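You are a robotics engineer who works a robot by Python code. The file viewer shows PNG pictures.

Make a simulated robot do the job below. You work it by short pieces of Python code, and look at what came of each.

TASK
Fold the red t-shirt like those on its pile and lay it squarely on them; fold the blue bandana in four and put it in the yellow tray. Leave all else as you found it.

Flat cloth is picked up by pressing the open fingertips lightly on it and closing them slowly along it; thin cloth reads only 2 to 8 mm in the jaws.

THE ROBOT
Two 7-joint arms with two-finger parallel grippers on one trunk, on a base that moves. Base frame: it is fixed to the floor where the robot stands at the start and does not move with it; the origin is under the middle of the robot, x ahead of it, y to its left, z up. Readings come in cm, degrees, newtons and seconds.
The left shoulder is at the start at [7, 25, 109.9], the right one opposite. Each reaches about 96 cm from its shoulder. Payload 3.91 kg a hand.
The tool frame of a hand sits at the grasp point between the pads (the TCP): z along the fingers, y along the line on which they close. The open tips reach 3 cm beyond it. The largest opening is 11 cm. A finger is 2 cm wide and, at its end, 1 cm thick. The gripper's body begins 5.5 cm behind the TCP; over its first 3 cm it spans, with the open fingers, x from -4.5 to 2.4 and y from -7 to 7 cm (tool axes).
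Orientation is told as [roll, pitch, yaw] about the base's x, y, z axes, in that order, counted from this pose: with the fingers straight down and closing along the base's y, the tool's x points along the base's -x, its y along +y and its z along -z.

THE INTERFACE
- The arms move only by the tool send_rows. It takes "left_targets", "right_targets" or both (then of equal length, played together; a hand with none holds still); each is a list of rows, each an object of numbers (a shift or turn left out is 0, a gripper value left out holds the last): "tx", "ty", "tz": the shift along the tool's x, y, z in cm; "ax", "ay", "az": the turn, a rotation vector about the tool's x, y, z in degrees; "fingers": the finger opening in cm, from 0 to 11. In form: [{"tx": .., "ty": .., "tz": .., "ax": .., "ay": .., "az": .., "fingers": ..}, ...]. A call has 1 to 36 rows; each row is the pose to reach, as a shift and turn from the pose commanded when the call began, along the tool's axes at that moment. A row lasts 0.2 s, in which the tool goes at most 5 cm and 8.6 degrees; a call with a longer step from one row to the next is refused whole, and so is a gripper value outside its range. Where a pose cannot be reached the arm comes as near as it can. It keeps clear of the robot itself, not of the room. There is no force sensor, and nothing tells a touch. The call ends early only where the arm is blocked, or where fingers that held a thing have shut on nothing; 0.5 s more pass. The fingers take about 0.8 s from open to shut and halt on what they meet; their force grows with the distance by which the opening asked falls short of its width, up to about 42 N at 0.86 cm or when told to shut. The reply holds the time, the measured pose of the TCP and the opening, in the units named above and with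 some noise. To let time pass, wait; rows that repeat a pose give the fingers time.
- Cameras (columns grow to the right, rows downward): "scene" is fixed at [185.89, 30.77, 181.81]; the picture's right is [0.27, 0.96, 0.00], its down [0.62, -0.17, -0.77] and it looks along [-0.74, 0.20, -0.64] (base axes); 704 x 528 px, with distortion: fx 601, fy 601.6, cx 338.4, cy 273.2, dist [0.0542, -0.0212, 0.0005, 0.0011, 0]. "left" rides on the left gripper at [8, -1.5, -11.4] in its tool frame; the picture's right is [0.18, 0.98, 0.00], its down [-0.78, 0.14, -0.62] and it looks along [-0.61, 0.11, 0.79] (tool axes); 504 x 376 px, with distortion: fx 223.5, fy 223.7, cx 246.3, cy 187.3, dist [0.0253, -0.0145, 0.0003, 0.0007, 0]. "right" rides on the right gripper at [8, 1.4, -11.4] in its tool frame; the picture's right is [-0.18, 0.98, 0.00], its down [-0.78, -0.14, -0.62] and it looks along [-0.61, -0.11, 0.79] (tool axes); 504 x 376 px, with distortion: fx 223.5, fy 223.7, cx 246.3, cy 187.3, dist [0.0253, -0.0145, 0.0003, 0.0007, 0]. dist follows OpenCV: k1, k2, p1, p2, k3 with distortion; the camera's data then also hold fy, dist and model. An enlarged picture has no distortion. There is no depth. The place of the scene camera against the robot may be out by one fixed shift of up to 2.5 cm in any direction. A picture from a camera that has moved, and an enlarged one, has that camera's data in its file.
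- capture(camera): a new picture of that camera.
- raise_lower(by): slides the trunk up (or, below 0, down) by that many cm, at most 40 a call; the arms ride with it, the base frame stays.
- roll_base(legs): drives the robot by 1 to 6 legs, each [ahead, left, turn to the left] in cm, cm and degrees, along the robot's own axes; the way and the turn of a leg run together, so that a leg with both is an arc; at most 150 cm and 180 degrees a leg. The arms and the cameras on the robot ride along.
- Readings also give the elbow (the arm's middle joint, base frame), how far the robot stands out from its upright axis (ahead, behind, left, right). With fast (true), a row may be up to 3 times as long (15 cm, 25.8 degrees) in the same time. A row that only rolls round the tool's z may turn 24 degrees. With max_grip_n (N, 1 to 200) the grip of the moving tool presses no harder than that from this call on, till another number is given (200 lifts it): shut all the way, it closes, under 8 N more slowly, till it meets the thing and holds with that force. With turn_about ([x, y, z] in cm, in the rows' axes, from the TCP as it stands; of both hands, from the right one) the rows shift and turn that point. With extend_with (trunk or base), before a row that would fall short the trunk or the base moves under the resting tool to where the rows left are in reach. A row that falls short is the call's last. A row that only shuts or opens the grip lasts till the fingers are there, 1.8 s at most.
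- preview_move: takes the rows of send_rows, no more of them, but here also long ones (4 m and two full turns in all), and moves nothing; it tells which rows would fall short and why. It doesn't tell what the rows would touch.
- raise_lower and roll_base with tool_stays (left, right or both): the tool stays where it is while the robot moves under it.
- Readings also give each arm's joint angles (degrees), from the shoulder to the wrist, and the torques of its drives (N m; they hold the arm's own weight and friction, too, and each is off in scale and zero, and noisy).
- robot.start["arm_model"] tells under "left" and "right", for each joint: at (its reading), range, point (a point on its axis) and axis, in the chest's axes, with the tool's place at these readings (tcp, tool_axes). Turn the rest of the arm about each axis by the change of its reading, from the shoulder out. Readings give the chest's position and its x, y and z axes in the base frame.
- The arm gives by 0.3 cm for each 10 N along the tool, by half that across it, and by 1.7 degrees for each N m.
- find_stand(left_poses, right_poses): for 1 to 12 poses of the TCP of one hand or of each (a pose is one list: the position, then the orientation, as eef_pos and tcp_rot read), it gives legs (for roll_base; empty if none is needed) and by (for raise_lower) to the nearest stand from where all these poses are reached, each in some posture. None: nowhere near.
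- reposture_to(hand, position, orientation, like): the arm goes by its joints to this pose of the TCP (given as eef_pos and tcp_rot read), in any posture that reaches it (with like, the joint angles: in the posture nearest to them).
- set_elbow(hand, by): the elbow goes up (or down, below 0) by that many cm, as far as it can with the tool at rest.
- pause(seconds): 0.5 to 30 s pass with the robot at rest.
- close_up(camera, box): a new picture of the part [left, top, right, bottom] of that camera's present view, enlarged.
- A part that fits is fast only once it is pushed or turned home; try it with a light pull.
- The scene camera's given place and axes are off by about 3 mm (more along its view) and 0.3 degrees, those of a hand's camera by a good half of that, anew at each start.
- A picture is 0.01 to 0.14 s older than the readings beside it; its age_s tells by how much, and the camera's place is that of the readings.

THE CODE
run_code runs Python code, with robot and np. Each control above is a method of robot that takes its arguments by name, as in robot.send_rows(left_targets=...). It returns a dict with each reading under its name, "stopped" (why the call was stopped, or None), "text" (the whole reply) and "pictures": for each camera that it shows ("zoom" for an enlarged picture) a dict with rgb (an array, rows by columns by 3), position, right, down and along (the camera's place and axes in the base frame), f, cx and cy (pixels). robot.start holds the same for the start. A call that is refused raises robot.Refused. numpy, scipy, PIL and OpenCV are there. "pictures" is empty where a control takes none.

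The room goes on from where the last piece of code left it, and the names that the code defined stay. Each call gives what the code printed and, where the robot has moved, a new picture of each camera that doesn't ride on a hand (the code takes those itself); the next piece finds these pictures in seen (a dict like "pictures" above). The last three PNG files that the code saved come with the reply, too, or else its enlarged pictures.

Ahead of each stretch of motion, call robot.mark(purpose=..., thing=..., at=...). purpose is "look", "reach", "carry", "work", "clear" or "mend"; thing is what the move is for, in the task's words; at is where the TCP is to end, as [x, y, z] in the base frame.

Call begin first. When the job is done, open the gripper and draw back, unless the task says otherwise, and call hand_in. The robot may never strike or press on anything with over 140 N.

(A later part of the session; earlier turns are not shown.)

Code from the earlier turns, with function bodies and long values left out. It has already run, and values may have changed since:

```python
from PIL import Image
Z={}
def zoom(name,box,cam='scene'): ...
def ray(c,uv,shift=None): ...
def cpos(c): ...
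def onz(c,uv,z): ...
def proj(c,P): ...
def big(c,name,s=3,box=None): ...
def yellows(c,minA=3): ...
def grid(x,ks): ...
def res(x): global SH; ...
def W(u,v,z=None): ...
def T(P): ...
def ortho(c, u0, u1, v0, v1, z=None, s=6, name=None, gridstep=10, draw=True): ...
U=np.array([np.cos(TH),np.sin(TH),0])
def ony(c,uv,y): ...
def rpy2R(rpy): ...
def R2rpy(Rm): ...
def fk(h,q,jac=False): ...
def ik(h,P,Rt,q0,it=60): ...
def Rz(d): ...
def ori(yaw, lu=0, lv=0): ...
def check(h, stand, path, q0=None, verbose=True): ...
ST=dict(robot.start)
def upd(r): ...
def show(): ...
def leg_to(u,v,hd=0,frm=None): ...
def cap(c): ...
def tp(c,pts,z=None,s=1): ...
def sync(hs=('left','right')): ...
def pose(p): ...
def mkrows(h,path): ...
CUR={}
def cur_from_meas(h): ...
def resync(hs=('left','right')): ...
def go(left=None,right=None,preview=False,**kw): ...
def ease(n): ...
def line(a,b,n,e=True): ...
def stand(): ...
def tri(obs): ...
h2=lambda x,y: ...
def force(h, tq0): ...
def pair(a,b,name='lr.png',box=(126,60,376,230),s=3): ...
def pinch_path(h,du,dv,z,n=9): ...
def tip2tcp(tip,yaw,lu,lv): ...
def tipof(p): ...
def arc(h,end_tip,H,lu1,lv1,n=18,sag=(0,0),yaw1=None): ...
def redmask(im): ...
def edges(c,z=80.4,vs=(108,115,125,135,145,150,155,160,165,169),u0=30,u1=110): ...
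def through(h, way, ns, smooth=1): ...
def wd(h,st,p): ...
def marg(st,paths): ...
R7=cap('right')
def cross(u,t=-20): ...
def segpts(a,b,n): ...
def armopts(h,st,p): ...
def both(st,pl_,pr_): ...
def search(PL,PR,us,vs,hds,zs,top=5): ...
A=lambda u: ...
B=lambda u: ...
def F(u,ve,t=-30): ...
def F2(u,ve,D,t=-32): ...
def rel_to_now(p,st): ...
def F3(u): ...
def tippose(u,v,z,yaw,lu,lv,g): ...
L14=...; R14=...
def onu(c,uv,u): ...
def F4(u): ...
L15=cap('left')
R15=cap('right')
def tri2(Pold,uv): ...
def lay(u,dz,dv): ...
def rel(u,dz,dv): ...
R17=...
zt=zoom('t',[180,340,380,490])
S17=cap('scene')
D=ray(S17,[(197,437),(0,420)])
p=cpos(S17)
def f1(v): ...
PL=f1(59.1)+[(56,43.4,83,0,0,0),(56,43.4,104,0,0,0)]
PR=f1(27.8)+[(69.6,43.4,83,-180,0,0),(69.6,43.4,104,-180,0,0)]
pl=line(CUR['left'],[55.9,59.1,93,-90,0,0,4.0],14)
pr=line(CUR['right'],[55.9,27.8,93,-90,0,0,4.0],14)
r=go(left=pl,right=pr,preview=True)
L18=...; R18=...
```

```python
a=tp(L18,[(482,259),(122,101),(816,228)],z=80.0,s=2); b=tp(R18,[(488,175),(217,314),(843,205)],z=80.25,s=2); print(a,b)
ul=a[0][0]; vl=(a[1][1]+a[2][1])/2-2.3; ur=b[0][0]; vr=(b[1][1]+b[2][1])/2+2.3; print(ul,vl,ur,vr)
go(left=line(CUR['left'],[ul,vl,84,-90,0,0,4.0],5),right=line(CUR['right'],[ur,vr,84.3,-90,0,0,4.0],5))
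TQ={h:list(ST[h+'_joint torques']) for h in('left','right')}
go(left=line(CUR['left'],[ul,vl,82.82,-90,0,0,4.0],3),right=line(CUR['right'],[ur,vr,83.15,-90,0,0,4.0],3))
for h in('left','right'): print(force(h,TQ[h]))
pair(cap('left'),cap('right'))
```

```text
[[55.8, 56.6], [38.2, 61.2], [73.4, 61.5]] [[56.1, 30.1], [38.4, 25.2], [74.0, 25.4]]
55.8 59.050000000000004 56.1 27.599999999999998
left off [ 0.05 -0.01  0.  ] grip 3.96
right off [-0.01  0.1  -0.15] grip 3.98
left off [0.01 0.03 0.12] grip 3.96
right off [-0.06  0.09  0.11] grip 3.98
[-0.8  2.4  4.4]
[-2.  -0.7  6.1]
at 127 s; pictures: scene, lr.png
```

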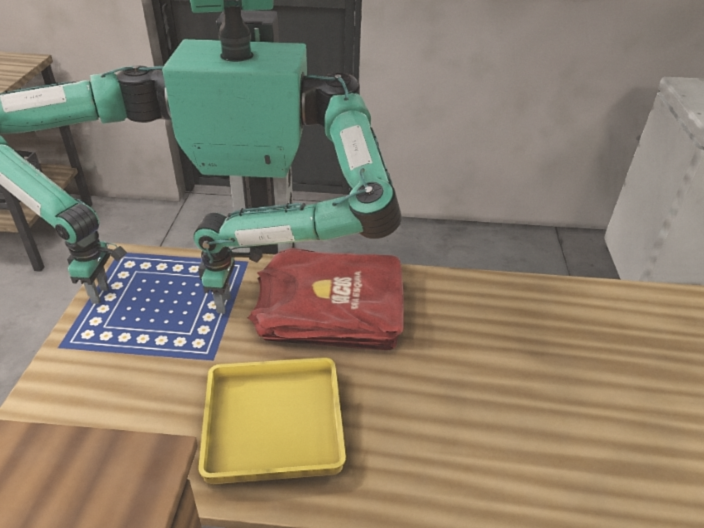

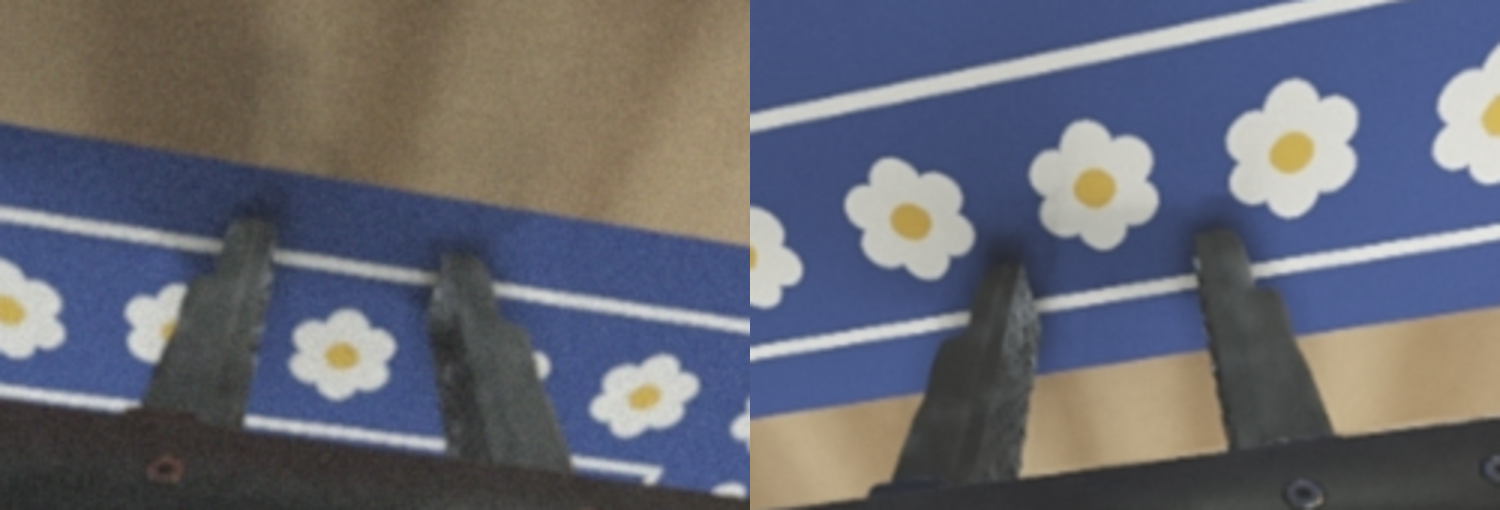

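```python
go(left=pinch_path('left',0,0,82.78,8),right=pinch_path('right',0,0,83.13,8))
zoom('a',[40,230,270,380]);pair(cap('left'),cap('right'))
```

```text
left off [0.04 0.02 0.16] grip 0.0
right off [-0.04  0.15  0.14] grip 0.15
at 136 s; pictures: scene, a.png, lr.png
```

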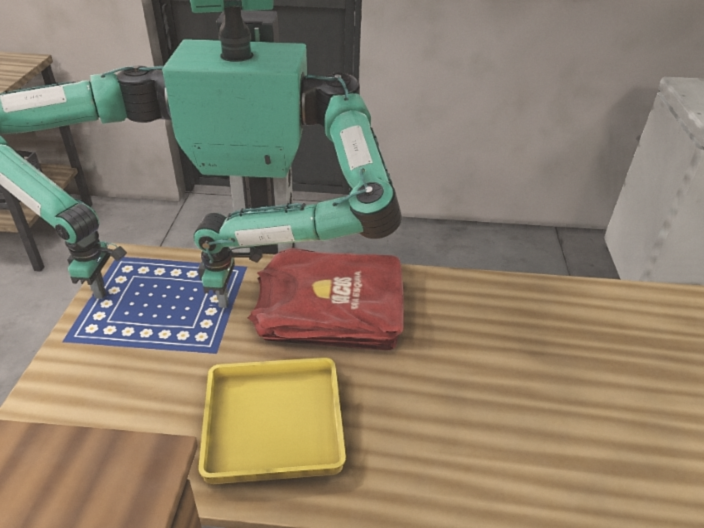

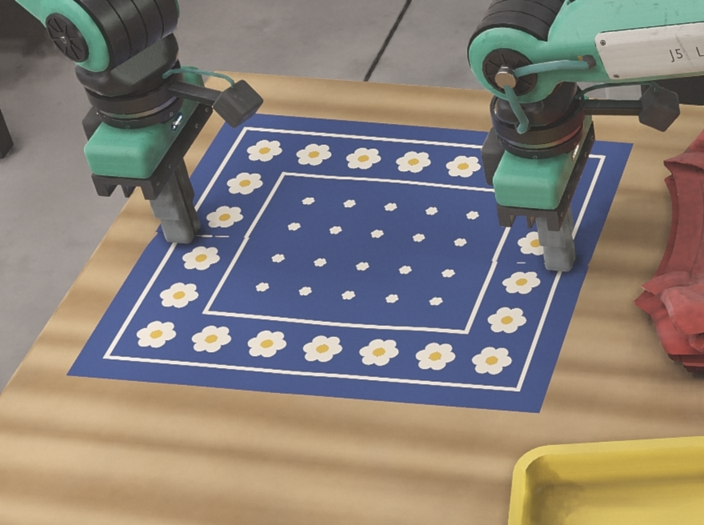

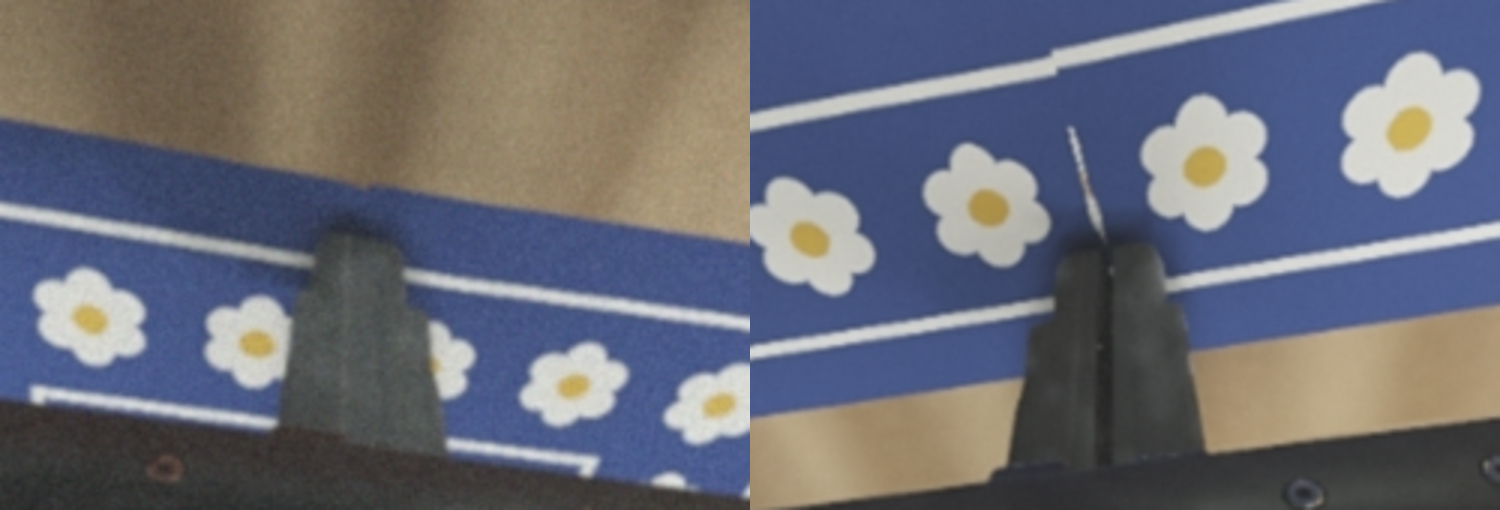

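```python
print(ST['time_s']);show()
zoom('a',[85,280,145,325]);zoom('b2',[185,285,245,330])
z=robot.close_up(camera='right',box=[190,40,310,160])['pictures']['zoom'];Image.fromarray(z['rgb']).save('c.png')
```

```text
135.7
left uvz [55.84 59.07 82.94] rpy [ -0.    0.1 -89.9] grip 0.0 q [81.3, 17.4, -105.6, 110.1, 75.4, -76.1, 2.8]
right uvz [56.06 27.75 83.27] rpy [  0.1   0.3 -90.1] grip 0.15 q [89.8, 67.0, -117.3, 125.3, -106.9, 67.6, -25.2]
base [11.8 57.5] 3.0 chest z 117.84 t 135.7
at 136 s; pictures: a.png, b2.png, c.png
```

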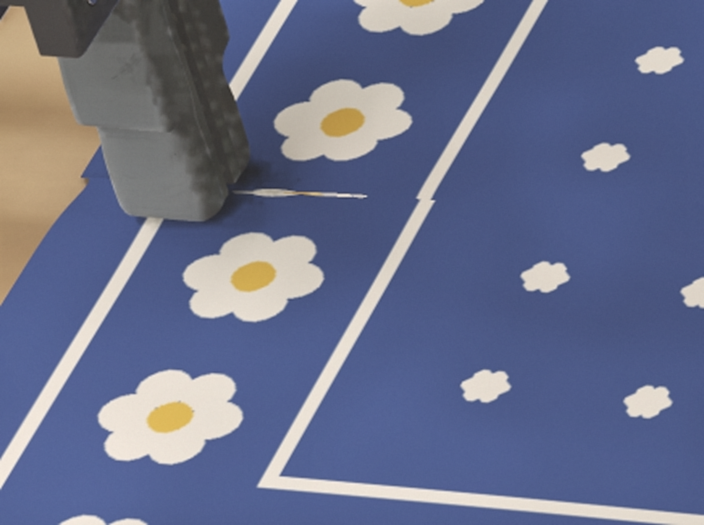

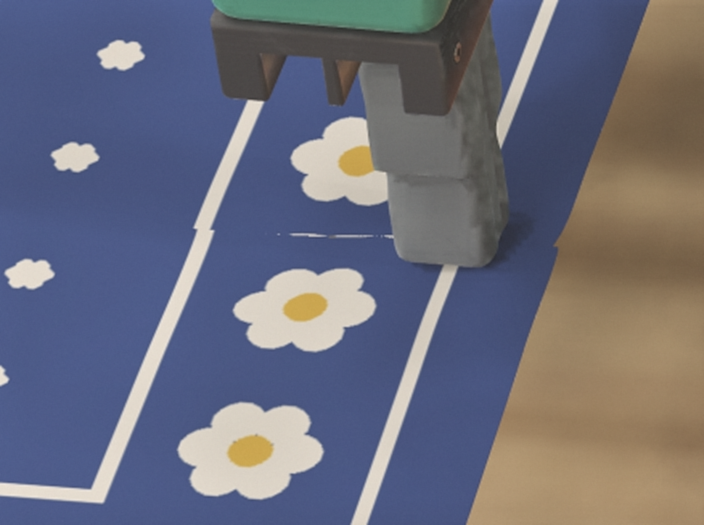

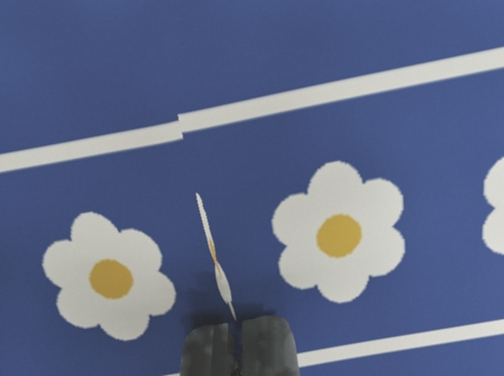

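```python
z=robot.close_up(camera='scene',box=[70,285,130,330])['pictures']['zoom']
a=ortho(z,48,66,22,36,z=80,s=45,gridstep=2)
z=robot.close_up(camera='scene',box=[195,285,255,330])['pictures']['zoom']
b=ortho(z,48,66,51,65,z=80,s=45,gridstep=2)
Image.fromarray(np.hstack([a,b])).save('o.png')
R19=cap('right'); ortho(R19,46,66,22,38,z=80.25,s=45,gridstep=2,name='r.png');
```

```text
at 136 s; pictures: o.png, r.png
```

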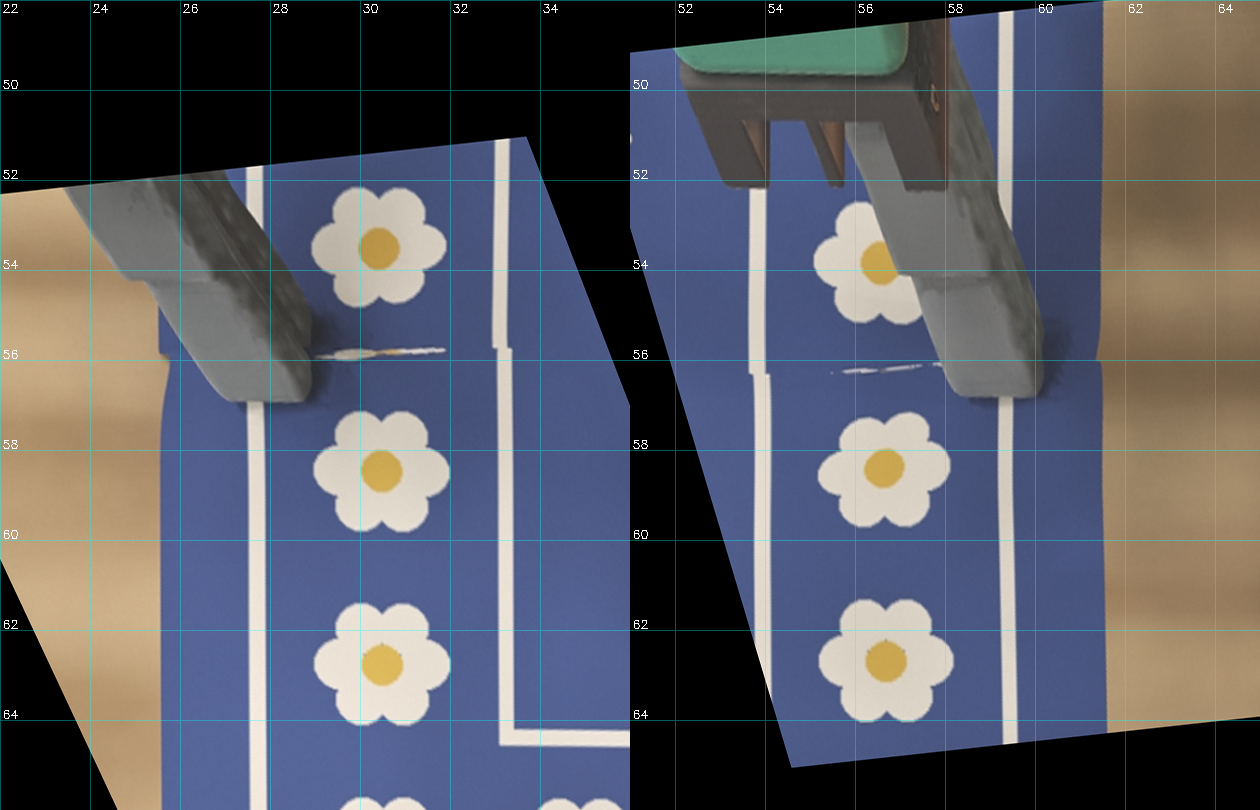

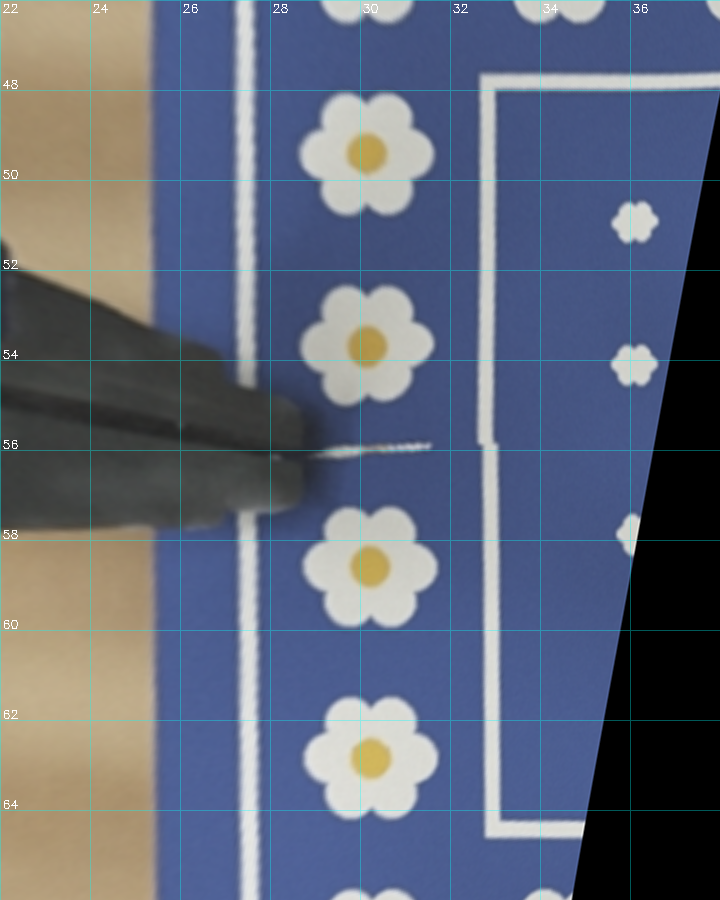

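```python
robot.mark(purpose='mend',thing='blue bandana',at=W(ul,vl,83).tolist())
a=CUR['left'].copy();b=CUR['right'].copy()
go(left=line(a,[ul,vl,82.83,-90,0,0,4.0],6,e=False),right=line(b,[ur,vr,83.18,-90,0,0,4.0],6,e=False))
show()
zoom('a',[40,230,270,380]);pair(cap('left'),cap('right'))
```

```text
left off [0.05 0.01 0.12] grip 4.0
right off [-0.03  0.13  0.08] grip 3.94
left uvz [55.85 59.06 82.95] rpy [  0.    0.2 -89.9] grip 4.0 q [81.3, 17.3, -105.6, 110.1, 75.4, -76.3, 2.9]
right uvz [56.07 27.73 83.26] rpy [  0.    0.4 -90.1] grip 3.94 q [89.7, 67.0, -117.2, 125.2, -106.8, 67.6, -25.3]
base [11.8 57.5] 3.0 chest z 117.84 t 138.8
at 139 s; pictures: scene, a.png, lr.png
```

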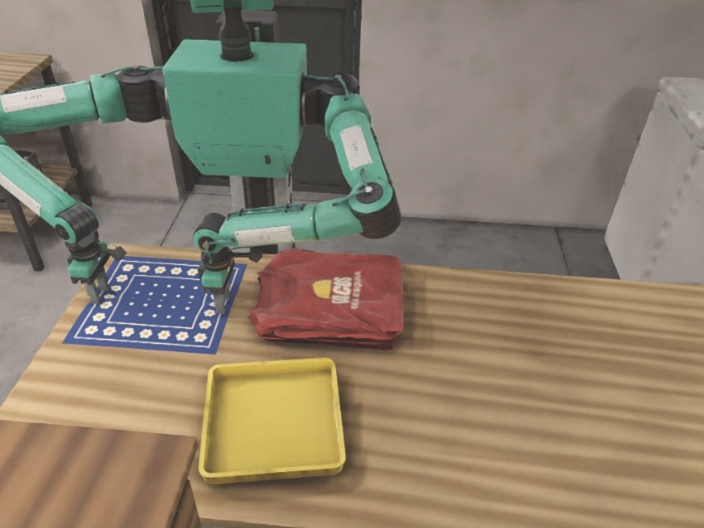

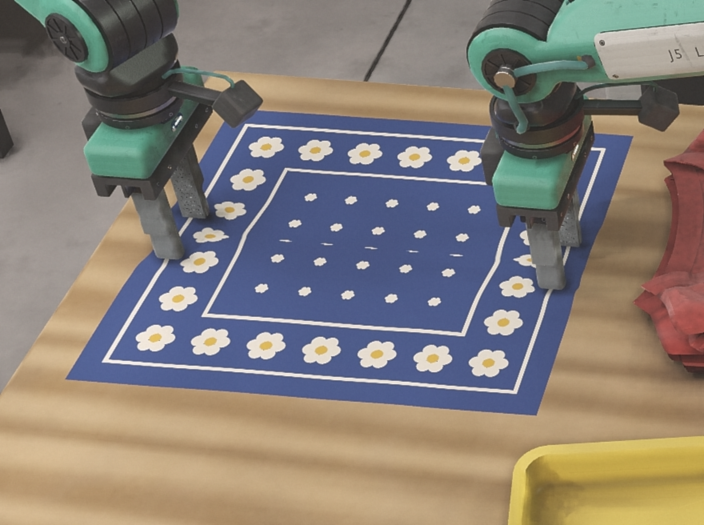

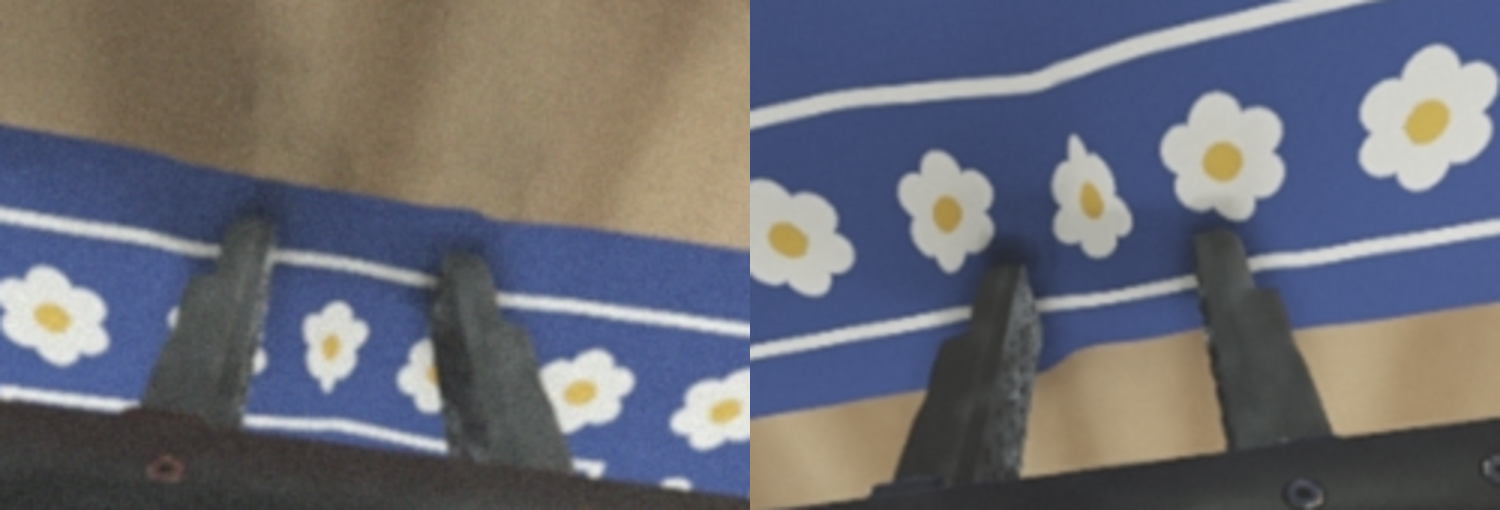

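```python
ul-=0.1
pl=[[ul,vl,83.6,-90,0,0,4.0],[ul,vl,83.9,-90,0,0,6],[ul,vl,83.8,-90,0,0,8],[ul,vl,83.5,-90,0,0,8],[ul,vl,83.0,-90,0,0,8],[ul,vl,82.65,-90,0,0,8]]
pr=[[ur,vr,p[2]+0.38,*p[3:]] for p in pl]
go(left=pl,right=pr)
for h in('left','right'): print(force(h,TQ[h]))
def closing(h,g1,n,du=0,dv=0,dz=0.06):
    a=CUR[h].copy();b=a.copy();b[0]+=du;b[1]+=dv;b[6]=g1
    p=line(a,b,n,e=False)
    for i,q in enumerate(p): q[2]+=dz*((i+n+1)%2)
    return p
go(left=closing('left',3,12),right=closing('right',3,12))
print(ST['time_s'])
zoom('a',[40,230,270,380]);pair(cap('left'),cap('right'))
```

```text
left off [0.01 0.09 0.29] grip 7.96
right off [-0.07  0.09  0.22] grip 7.99
[0.7 2.7 7.3]
[ 1.7 -0.8  6.6]
left off [ 0.02 -0.    0.3 ] grip 2.92
right off [-0.08  0.14  0.22] grip 2.99
145.3
at 145 s; pictures: scene, a.png, lr.png
```

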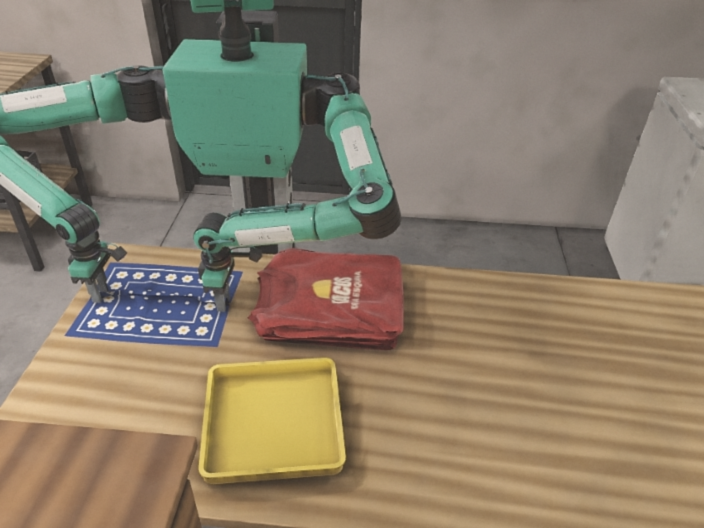

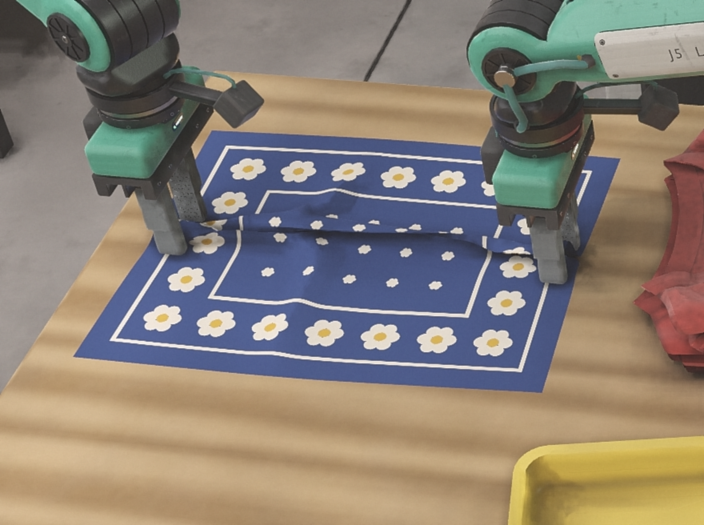

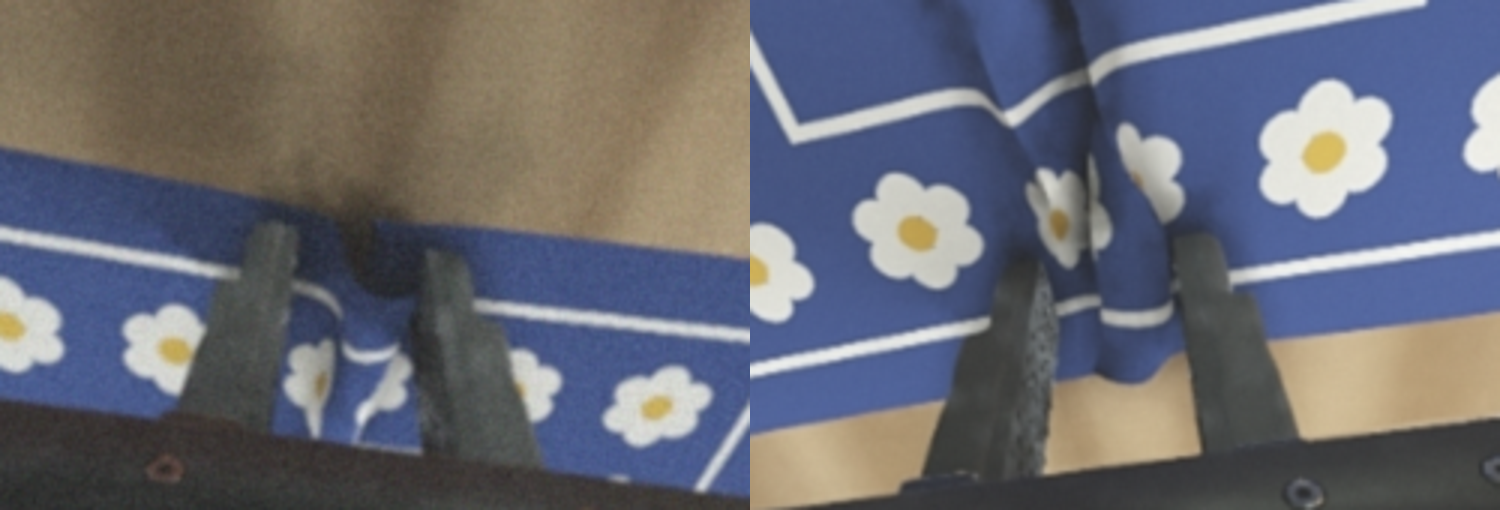

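```python
pl=closing('left',0,7);pr=closing('right',0,7)
go(left=pl+[pl[-1]],right=pr+[pr[-1]])
print(ST['time_s'])
zoom('a',[40,230,270,380]);pair(cap('left'),cap('right'))
```

```text
left off [ 0.03 -0.    0.3 ] grip 0.19
right off [-0.07  0.11  0.22] grip 0.2
153.2
at 153 s; pictures: scene, a.png, lr.png
```

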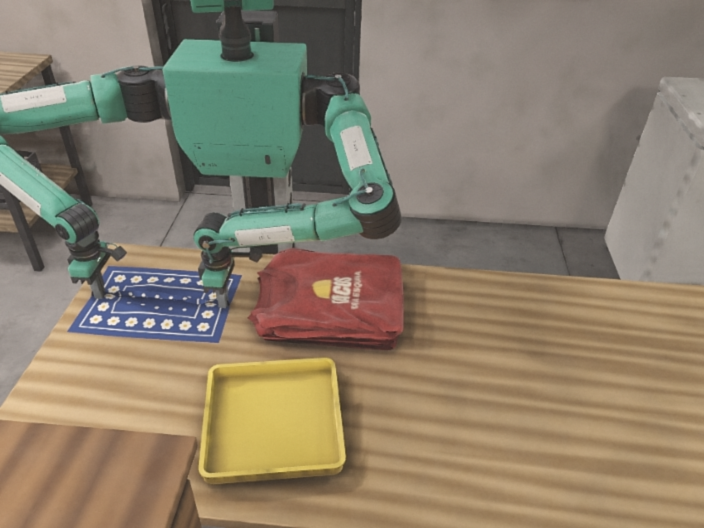

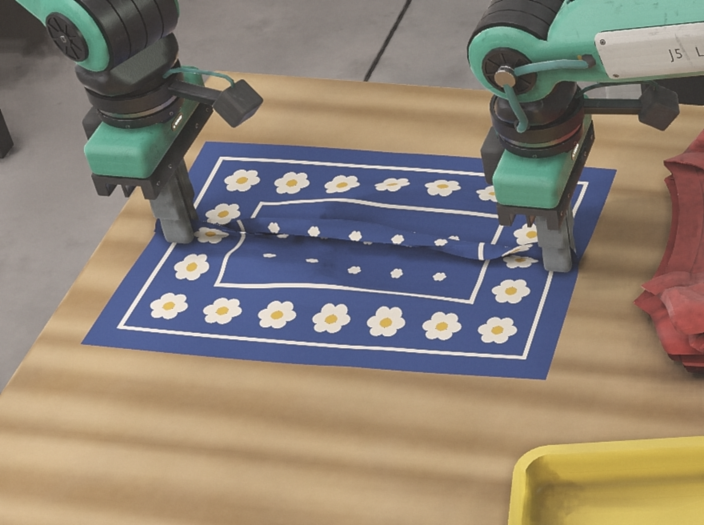

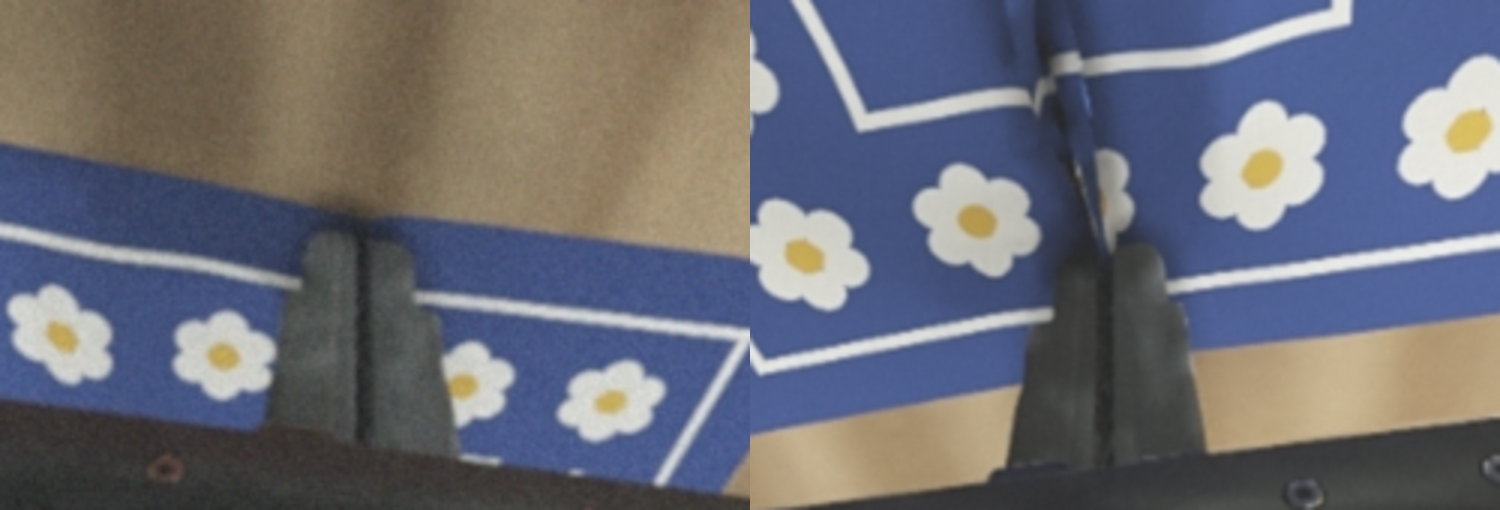

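```python
print(tp(Z['a'],[(206,142),(616,169),(546,379),(81,343)],z=80))
robot.mark(purpose='work',thing='blue bandana',at=W(69,vl,84).tolist())
go(left=line(CUR['left'],[54,vl,100.5,-90,0,0,0],12),right=line(CUR['right'],[54,vr,100.8,-90,0,0,0],12))
zoom('a',[40,170,280,350]);L19=cap('left');R19=cap('right');pair(L19,R19,box=(100,0,400,260),s=3)
```

```text
[[44.3, 25.0], [44.0, 60.8], [68.4, 61.3], [68.6, 25.3]]
left off [-0.   -0.01  0.  ] grip 0.19
right off [ 0.    0.05 -0.12] grip 0.2
at 157 s; pictures: scene, a.png, lr.png
```

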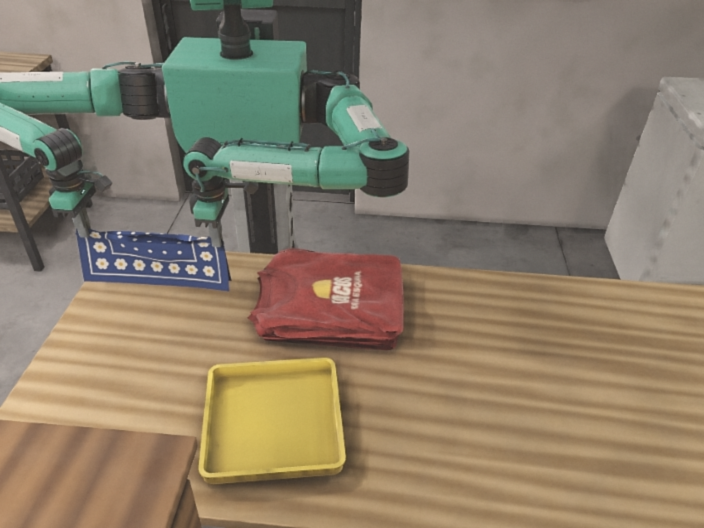

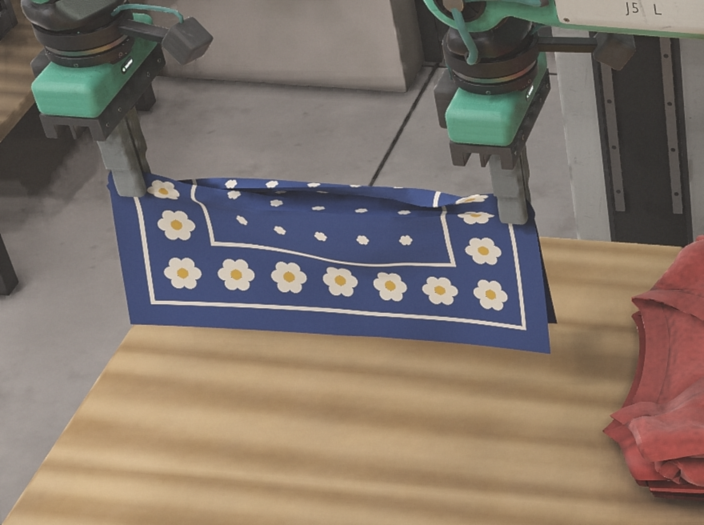

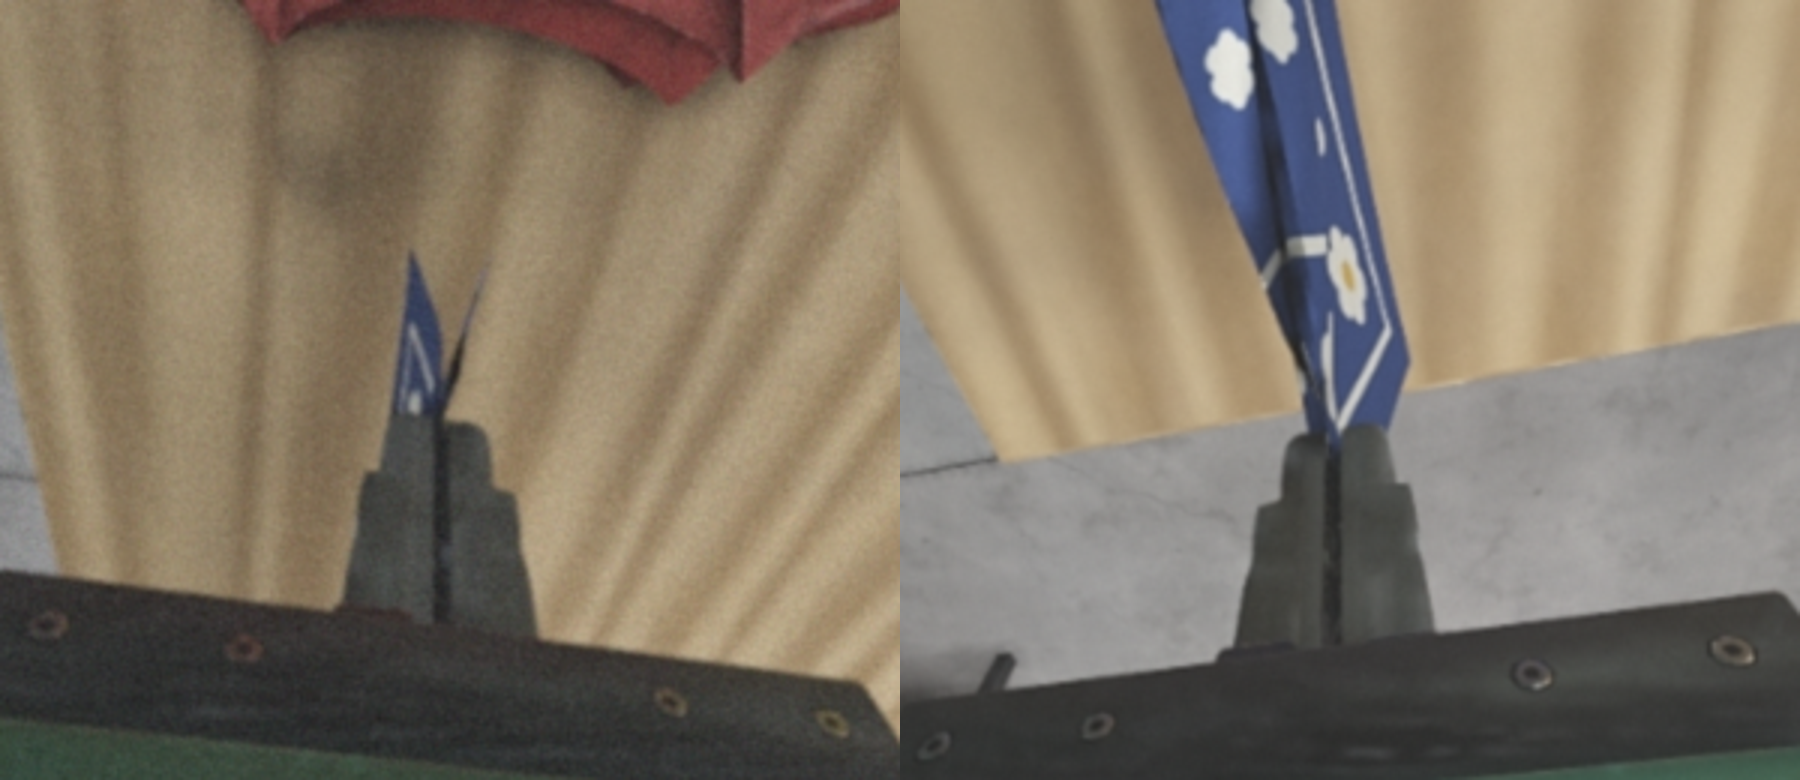

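```python
def lay1(v,dz): return [[50.5,v,94.5+dz,-90,0,0,0],[52.5,v,91.5+dz,-90,-5,0,0],[57.5,v,89.3+dz,-90,-15,0,0],[66,v,81.1+dz,-90,-38,0,0]]
ns=[4,3,4,9]
pl=through('left',lay1(vl,0),ns,2); pr=through('right',lay1(vr,0.4),ns,2)
r=go(left=pl,right=pr,preview=True)
if 'every row' in r['text']:
    go(left=pl,right=pr); show()
    zoom('a',[40,230,270,380]);L19=cap('left');R19=cap('right');pair(L19,R19,box=(100,0,400,260),s=3)
```

```text
every row is in reach
left off [ 0.14  0.08 -0.02] grip 0.19
right off [ 0.12  0.14 -0.13] grip 0.2
left uvz [67.99 59.13 83.44] rpy [-37.8   0.  -90. ] grip 0.19 q [75.3, 5.4, -96.5, 59.7, 110.7, -99.3, -38.2]
right uvz [67.97 27.74 83.73] rpy [-37.8   0.2 -90.1] grip 0.2 q [84.8, 43.3, -111.6, 78.4, -66.1, 95.0, -55.5]
base [11.8 57.5] 3.0 chest z 118.4 t 161.7
at 162 s; pictures: scene, a.png, lr.png
```

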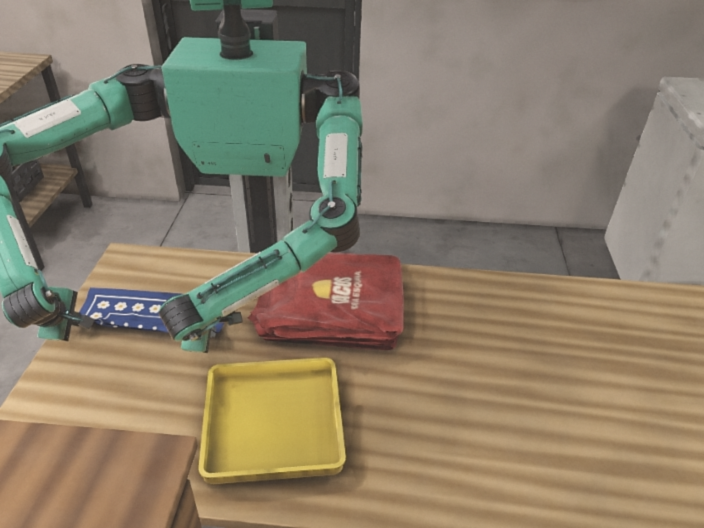

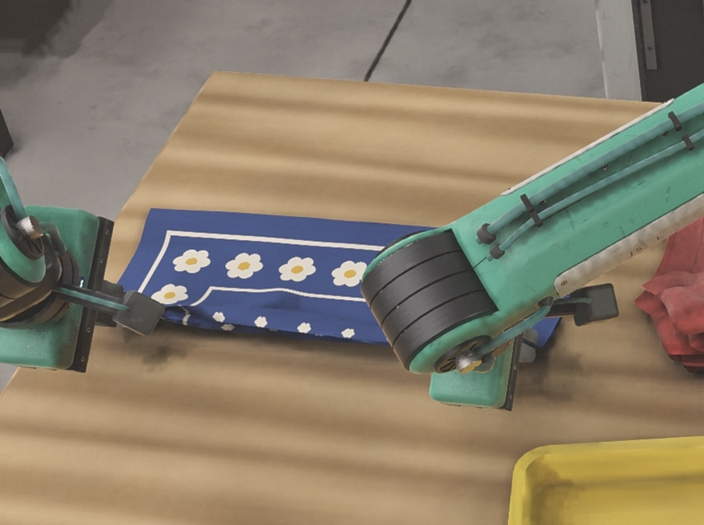

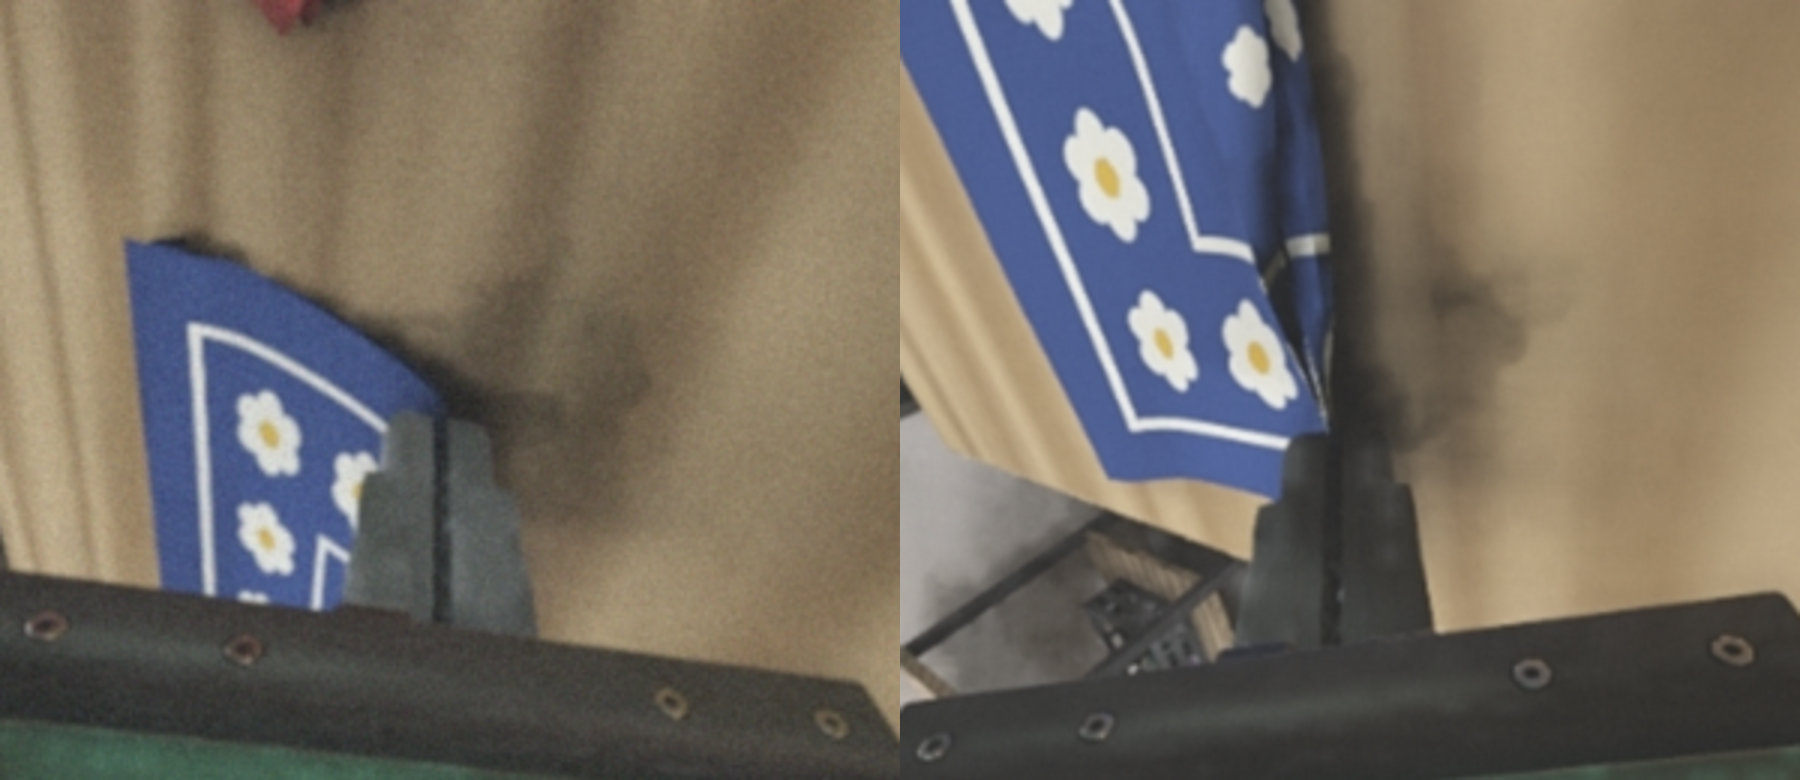

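```python
z=robot.close_up(camera='left',box=[120,50,270,162])['pictures']['zoom'];Image.fromarray(z['rgb']).save('l.png')
z=robot.close_up(camera='right',box=[130,90,280,202])['pictures']['zoom'];Image.fromarray(z['rgb']).save('r.png')
zoom('a',[70,280,170,345]);
```

```text
at 162 s; pictures: l.png, r.png, a.png
```

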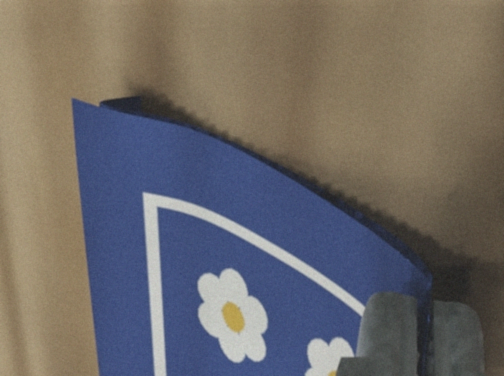

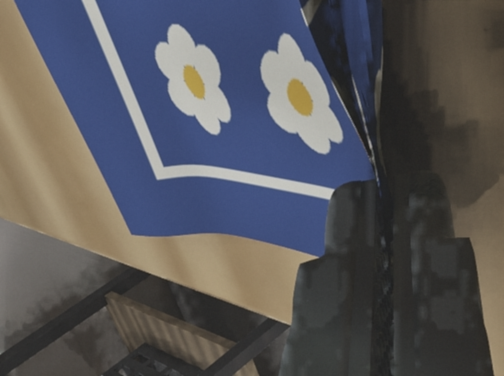

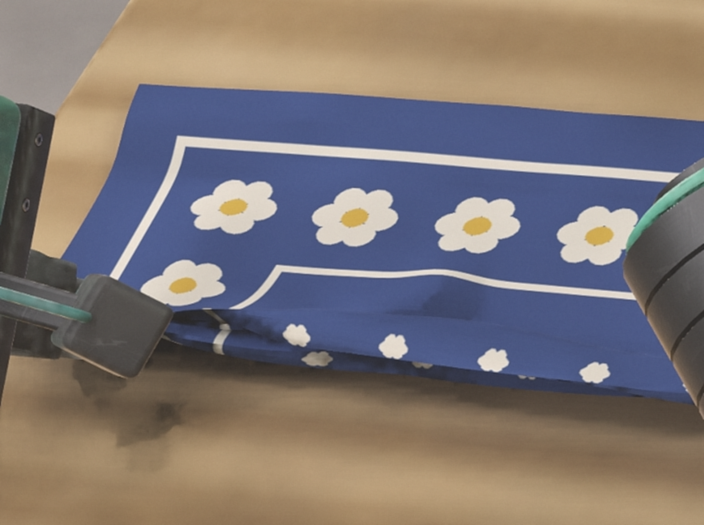

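```python
def rel1(v,dz): return [[69,v,80.9+dz,-90,-30,0,0],[70.2,v,81.3+dz,-90,-28,0,2.2],[74.5,v,81.2+dz,-90,-14,0,2.4],[73,v,88,-90,-4,0,4],[66,v,93,-90,0,0,5]]
ns=[4,3,5,4,3]
pl=through('left',rel1(vl,0),ns,1); pr=through('right',rel1(vr,0.4),ns,1)
r=go(left=pl,right=pr,preview=True)
if 'every row' in r['text']:
    go(left=pl[:4],right=pr[:4])
    robot.mark(purpose='clear',thing='blue bandana',at=W(*pl[-1][:3]).tolist())
    go(left=pl[4:],right=pr[4:]); show()
    zoom('a',[40,260,250,380]);L20=cap('left');R20=cap('right');big(L20,'l.png',2);big(R20,'r.png',2)
```

```text
every row is in reach
left off [ 0.04  0.13 -0.03] grip 0.19
right off [ 0.07  0.09 -0.12] grip 0.2
left off [ 0.05  0.09 -0.09] grip 5.05
right off [ 0.1   0.07 -0.11] grip 5.0
left uvz [66.05 59.14 95.91] rpy [  0.    0.1 -90.1] grip 5.05 q [91.9, 17.0, -97.1, 98.1, 90.6, -83.3, -12.2]
right uvz [66.1  27.67 95.89] rpy [ -0.1   0.3 -90.1] grip 5.0 q [100.8, 62.0, -108.4, 113.2, -88.8, 79.5, -36.6]
base [11.8 57.5] 3.0 chest z 118.44 t 167.8
at 168 s; pictures: scene, a.png, l.png, r.png
```

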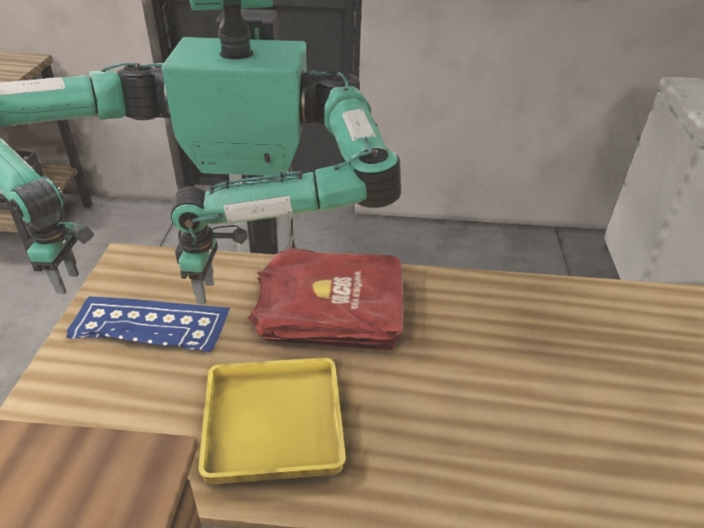

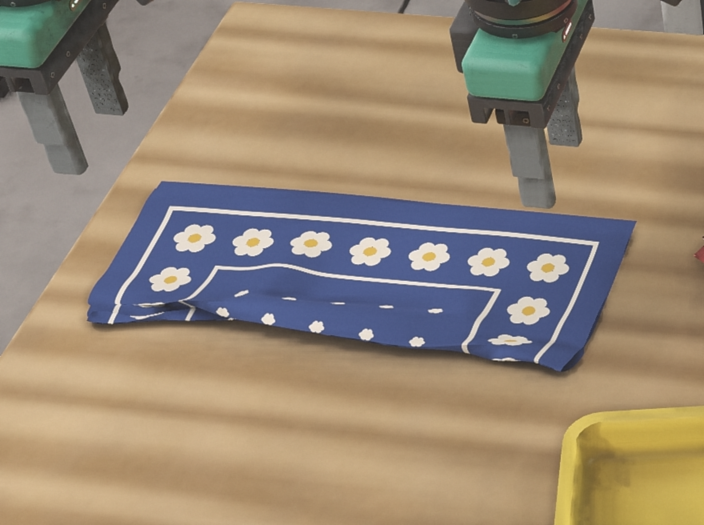

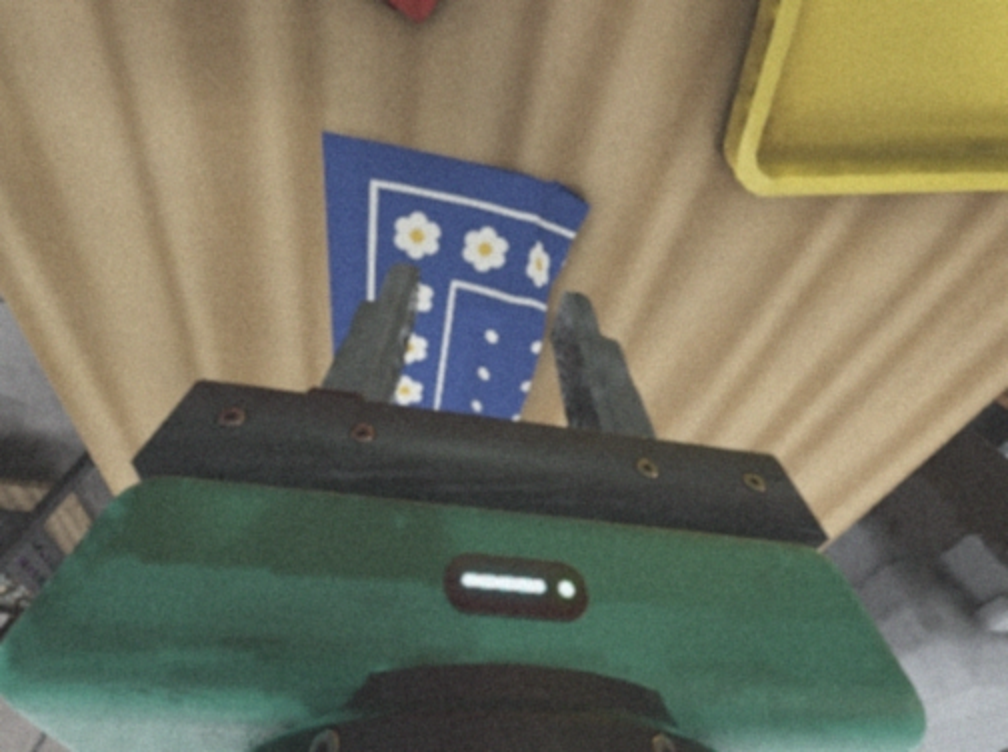

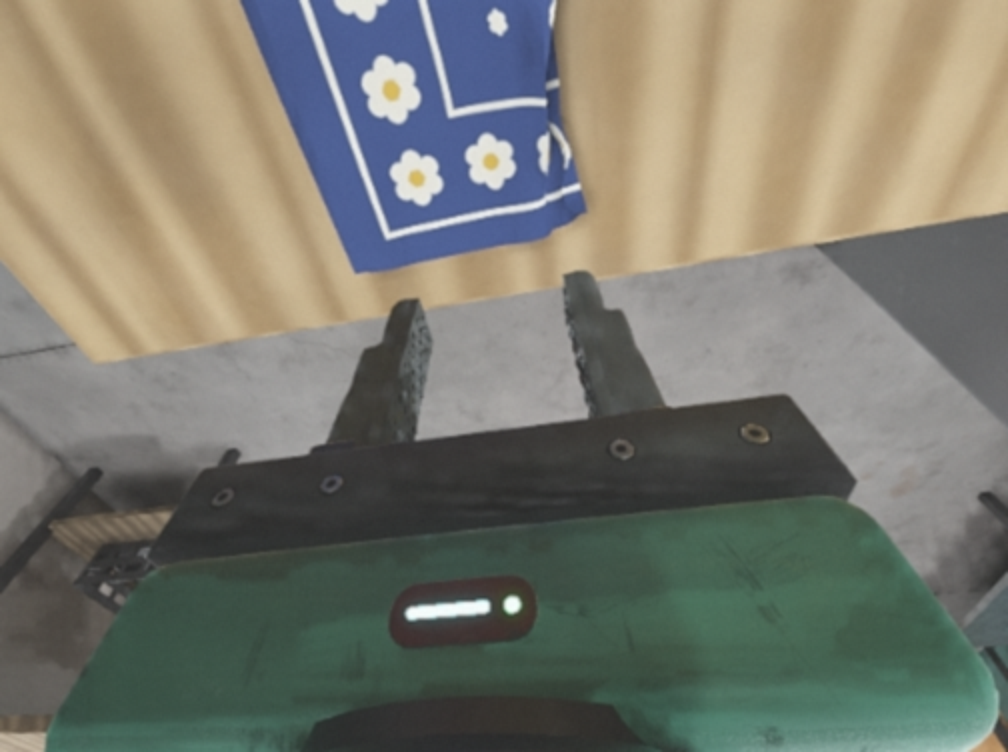

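```python
z=robot.close_up(camera='scene',box=[55,255,240,394])['pictures']['zoom']
ortho(z,50,78,20,66,z=80.3,s=24,gridstep=2,name='o.png')
zoom('a',[60,300,140,360]);zoom('b2',[150,305,230,365]);
```

```text
at 168 s; pictures: o.png, a.png, b2.png
```

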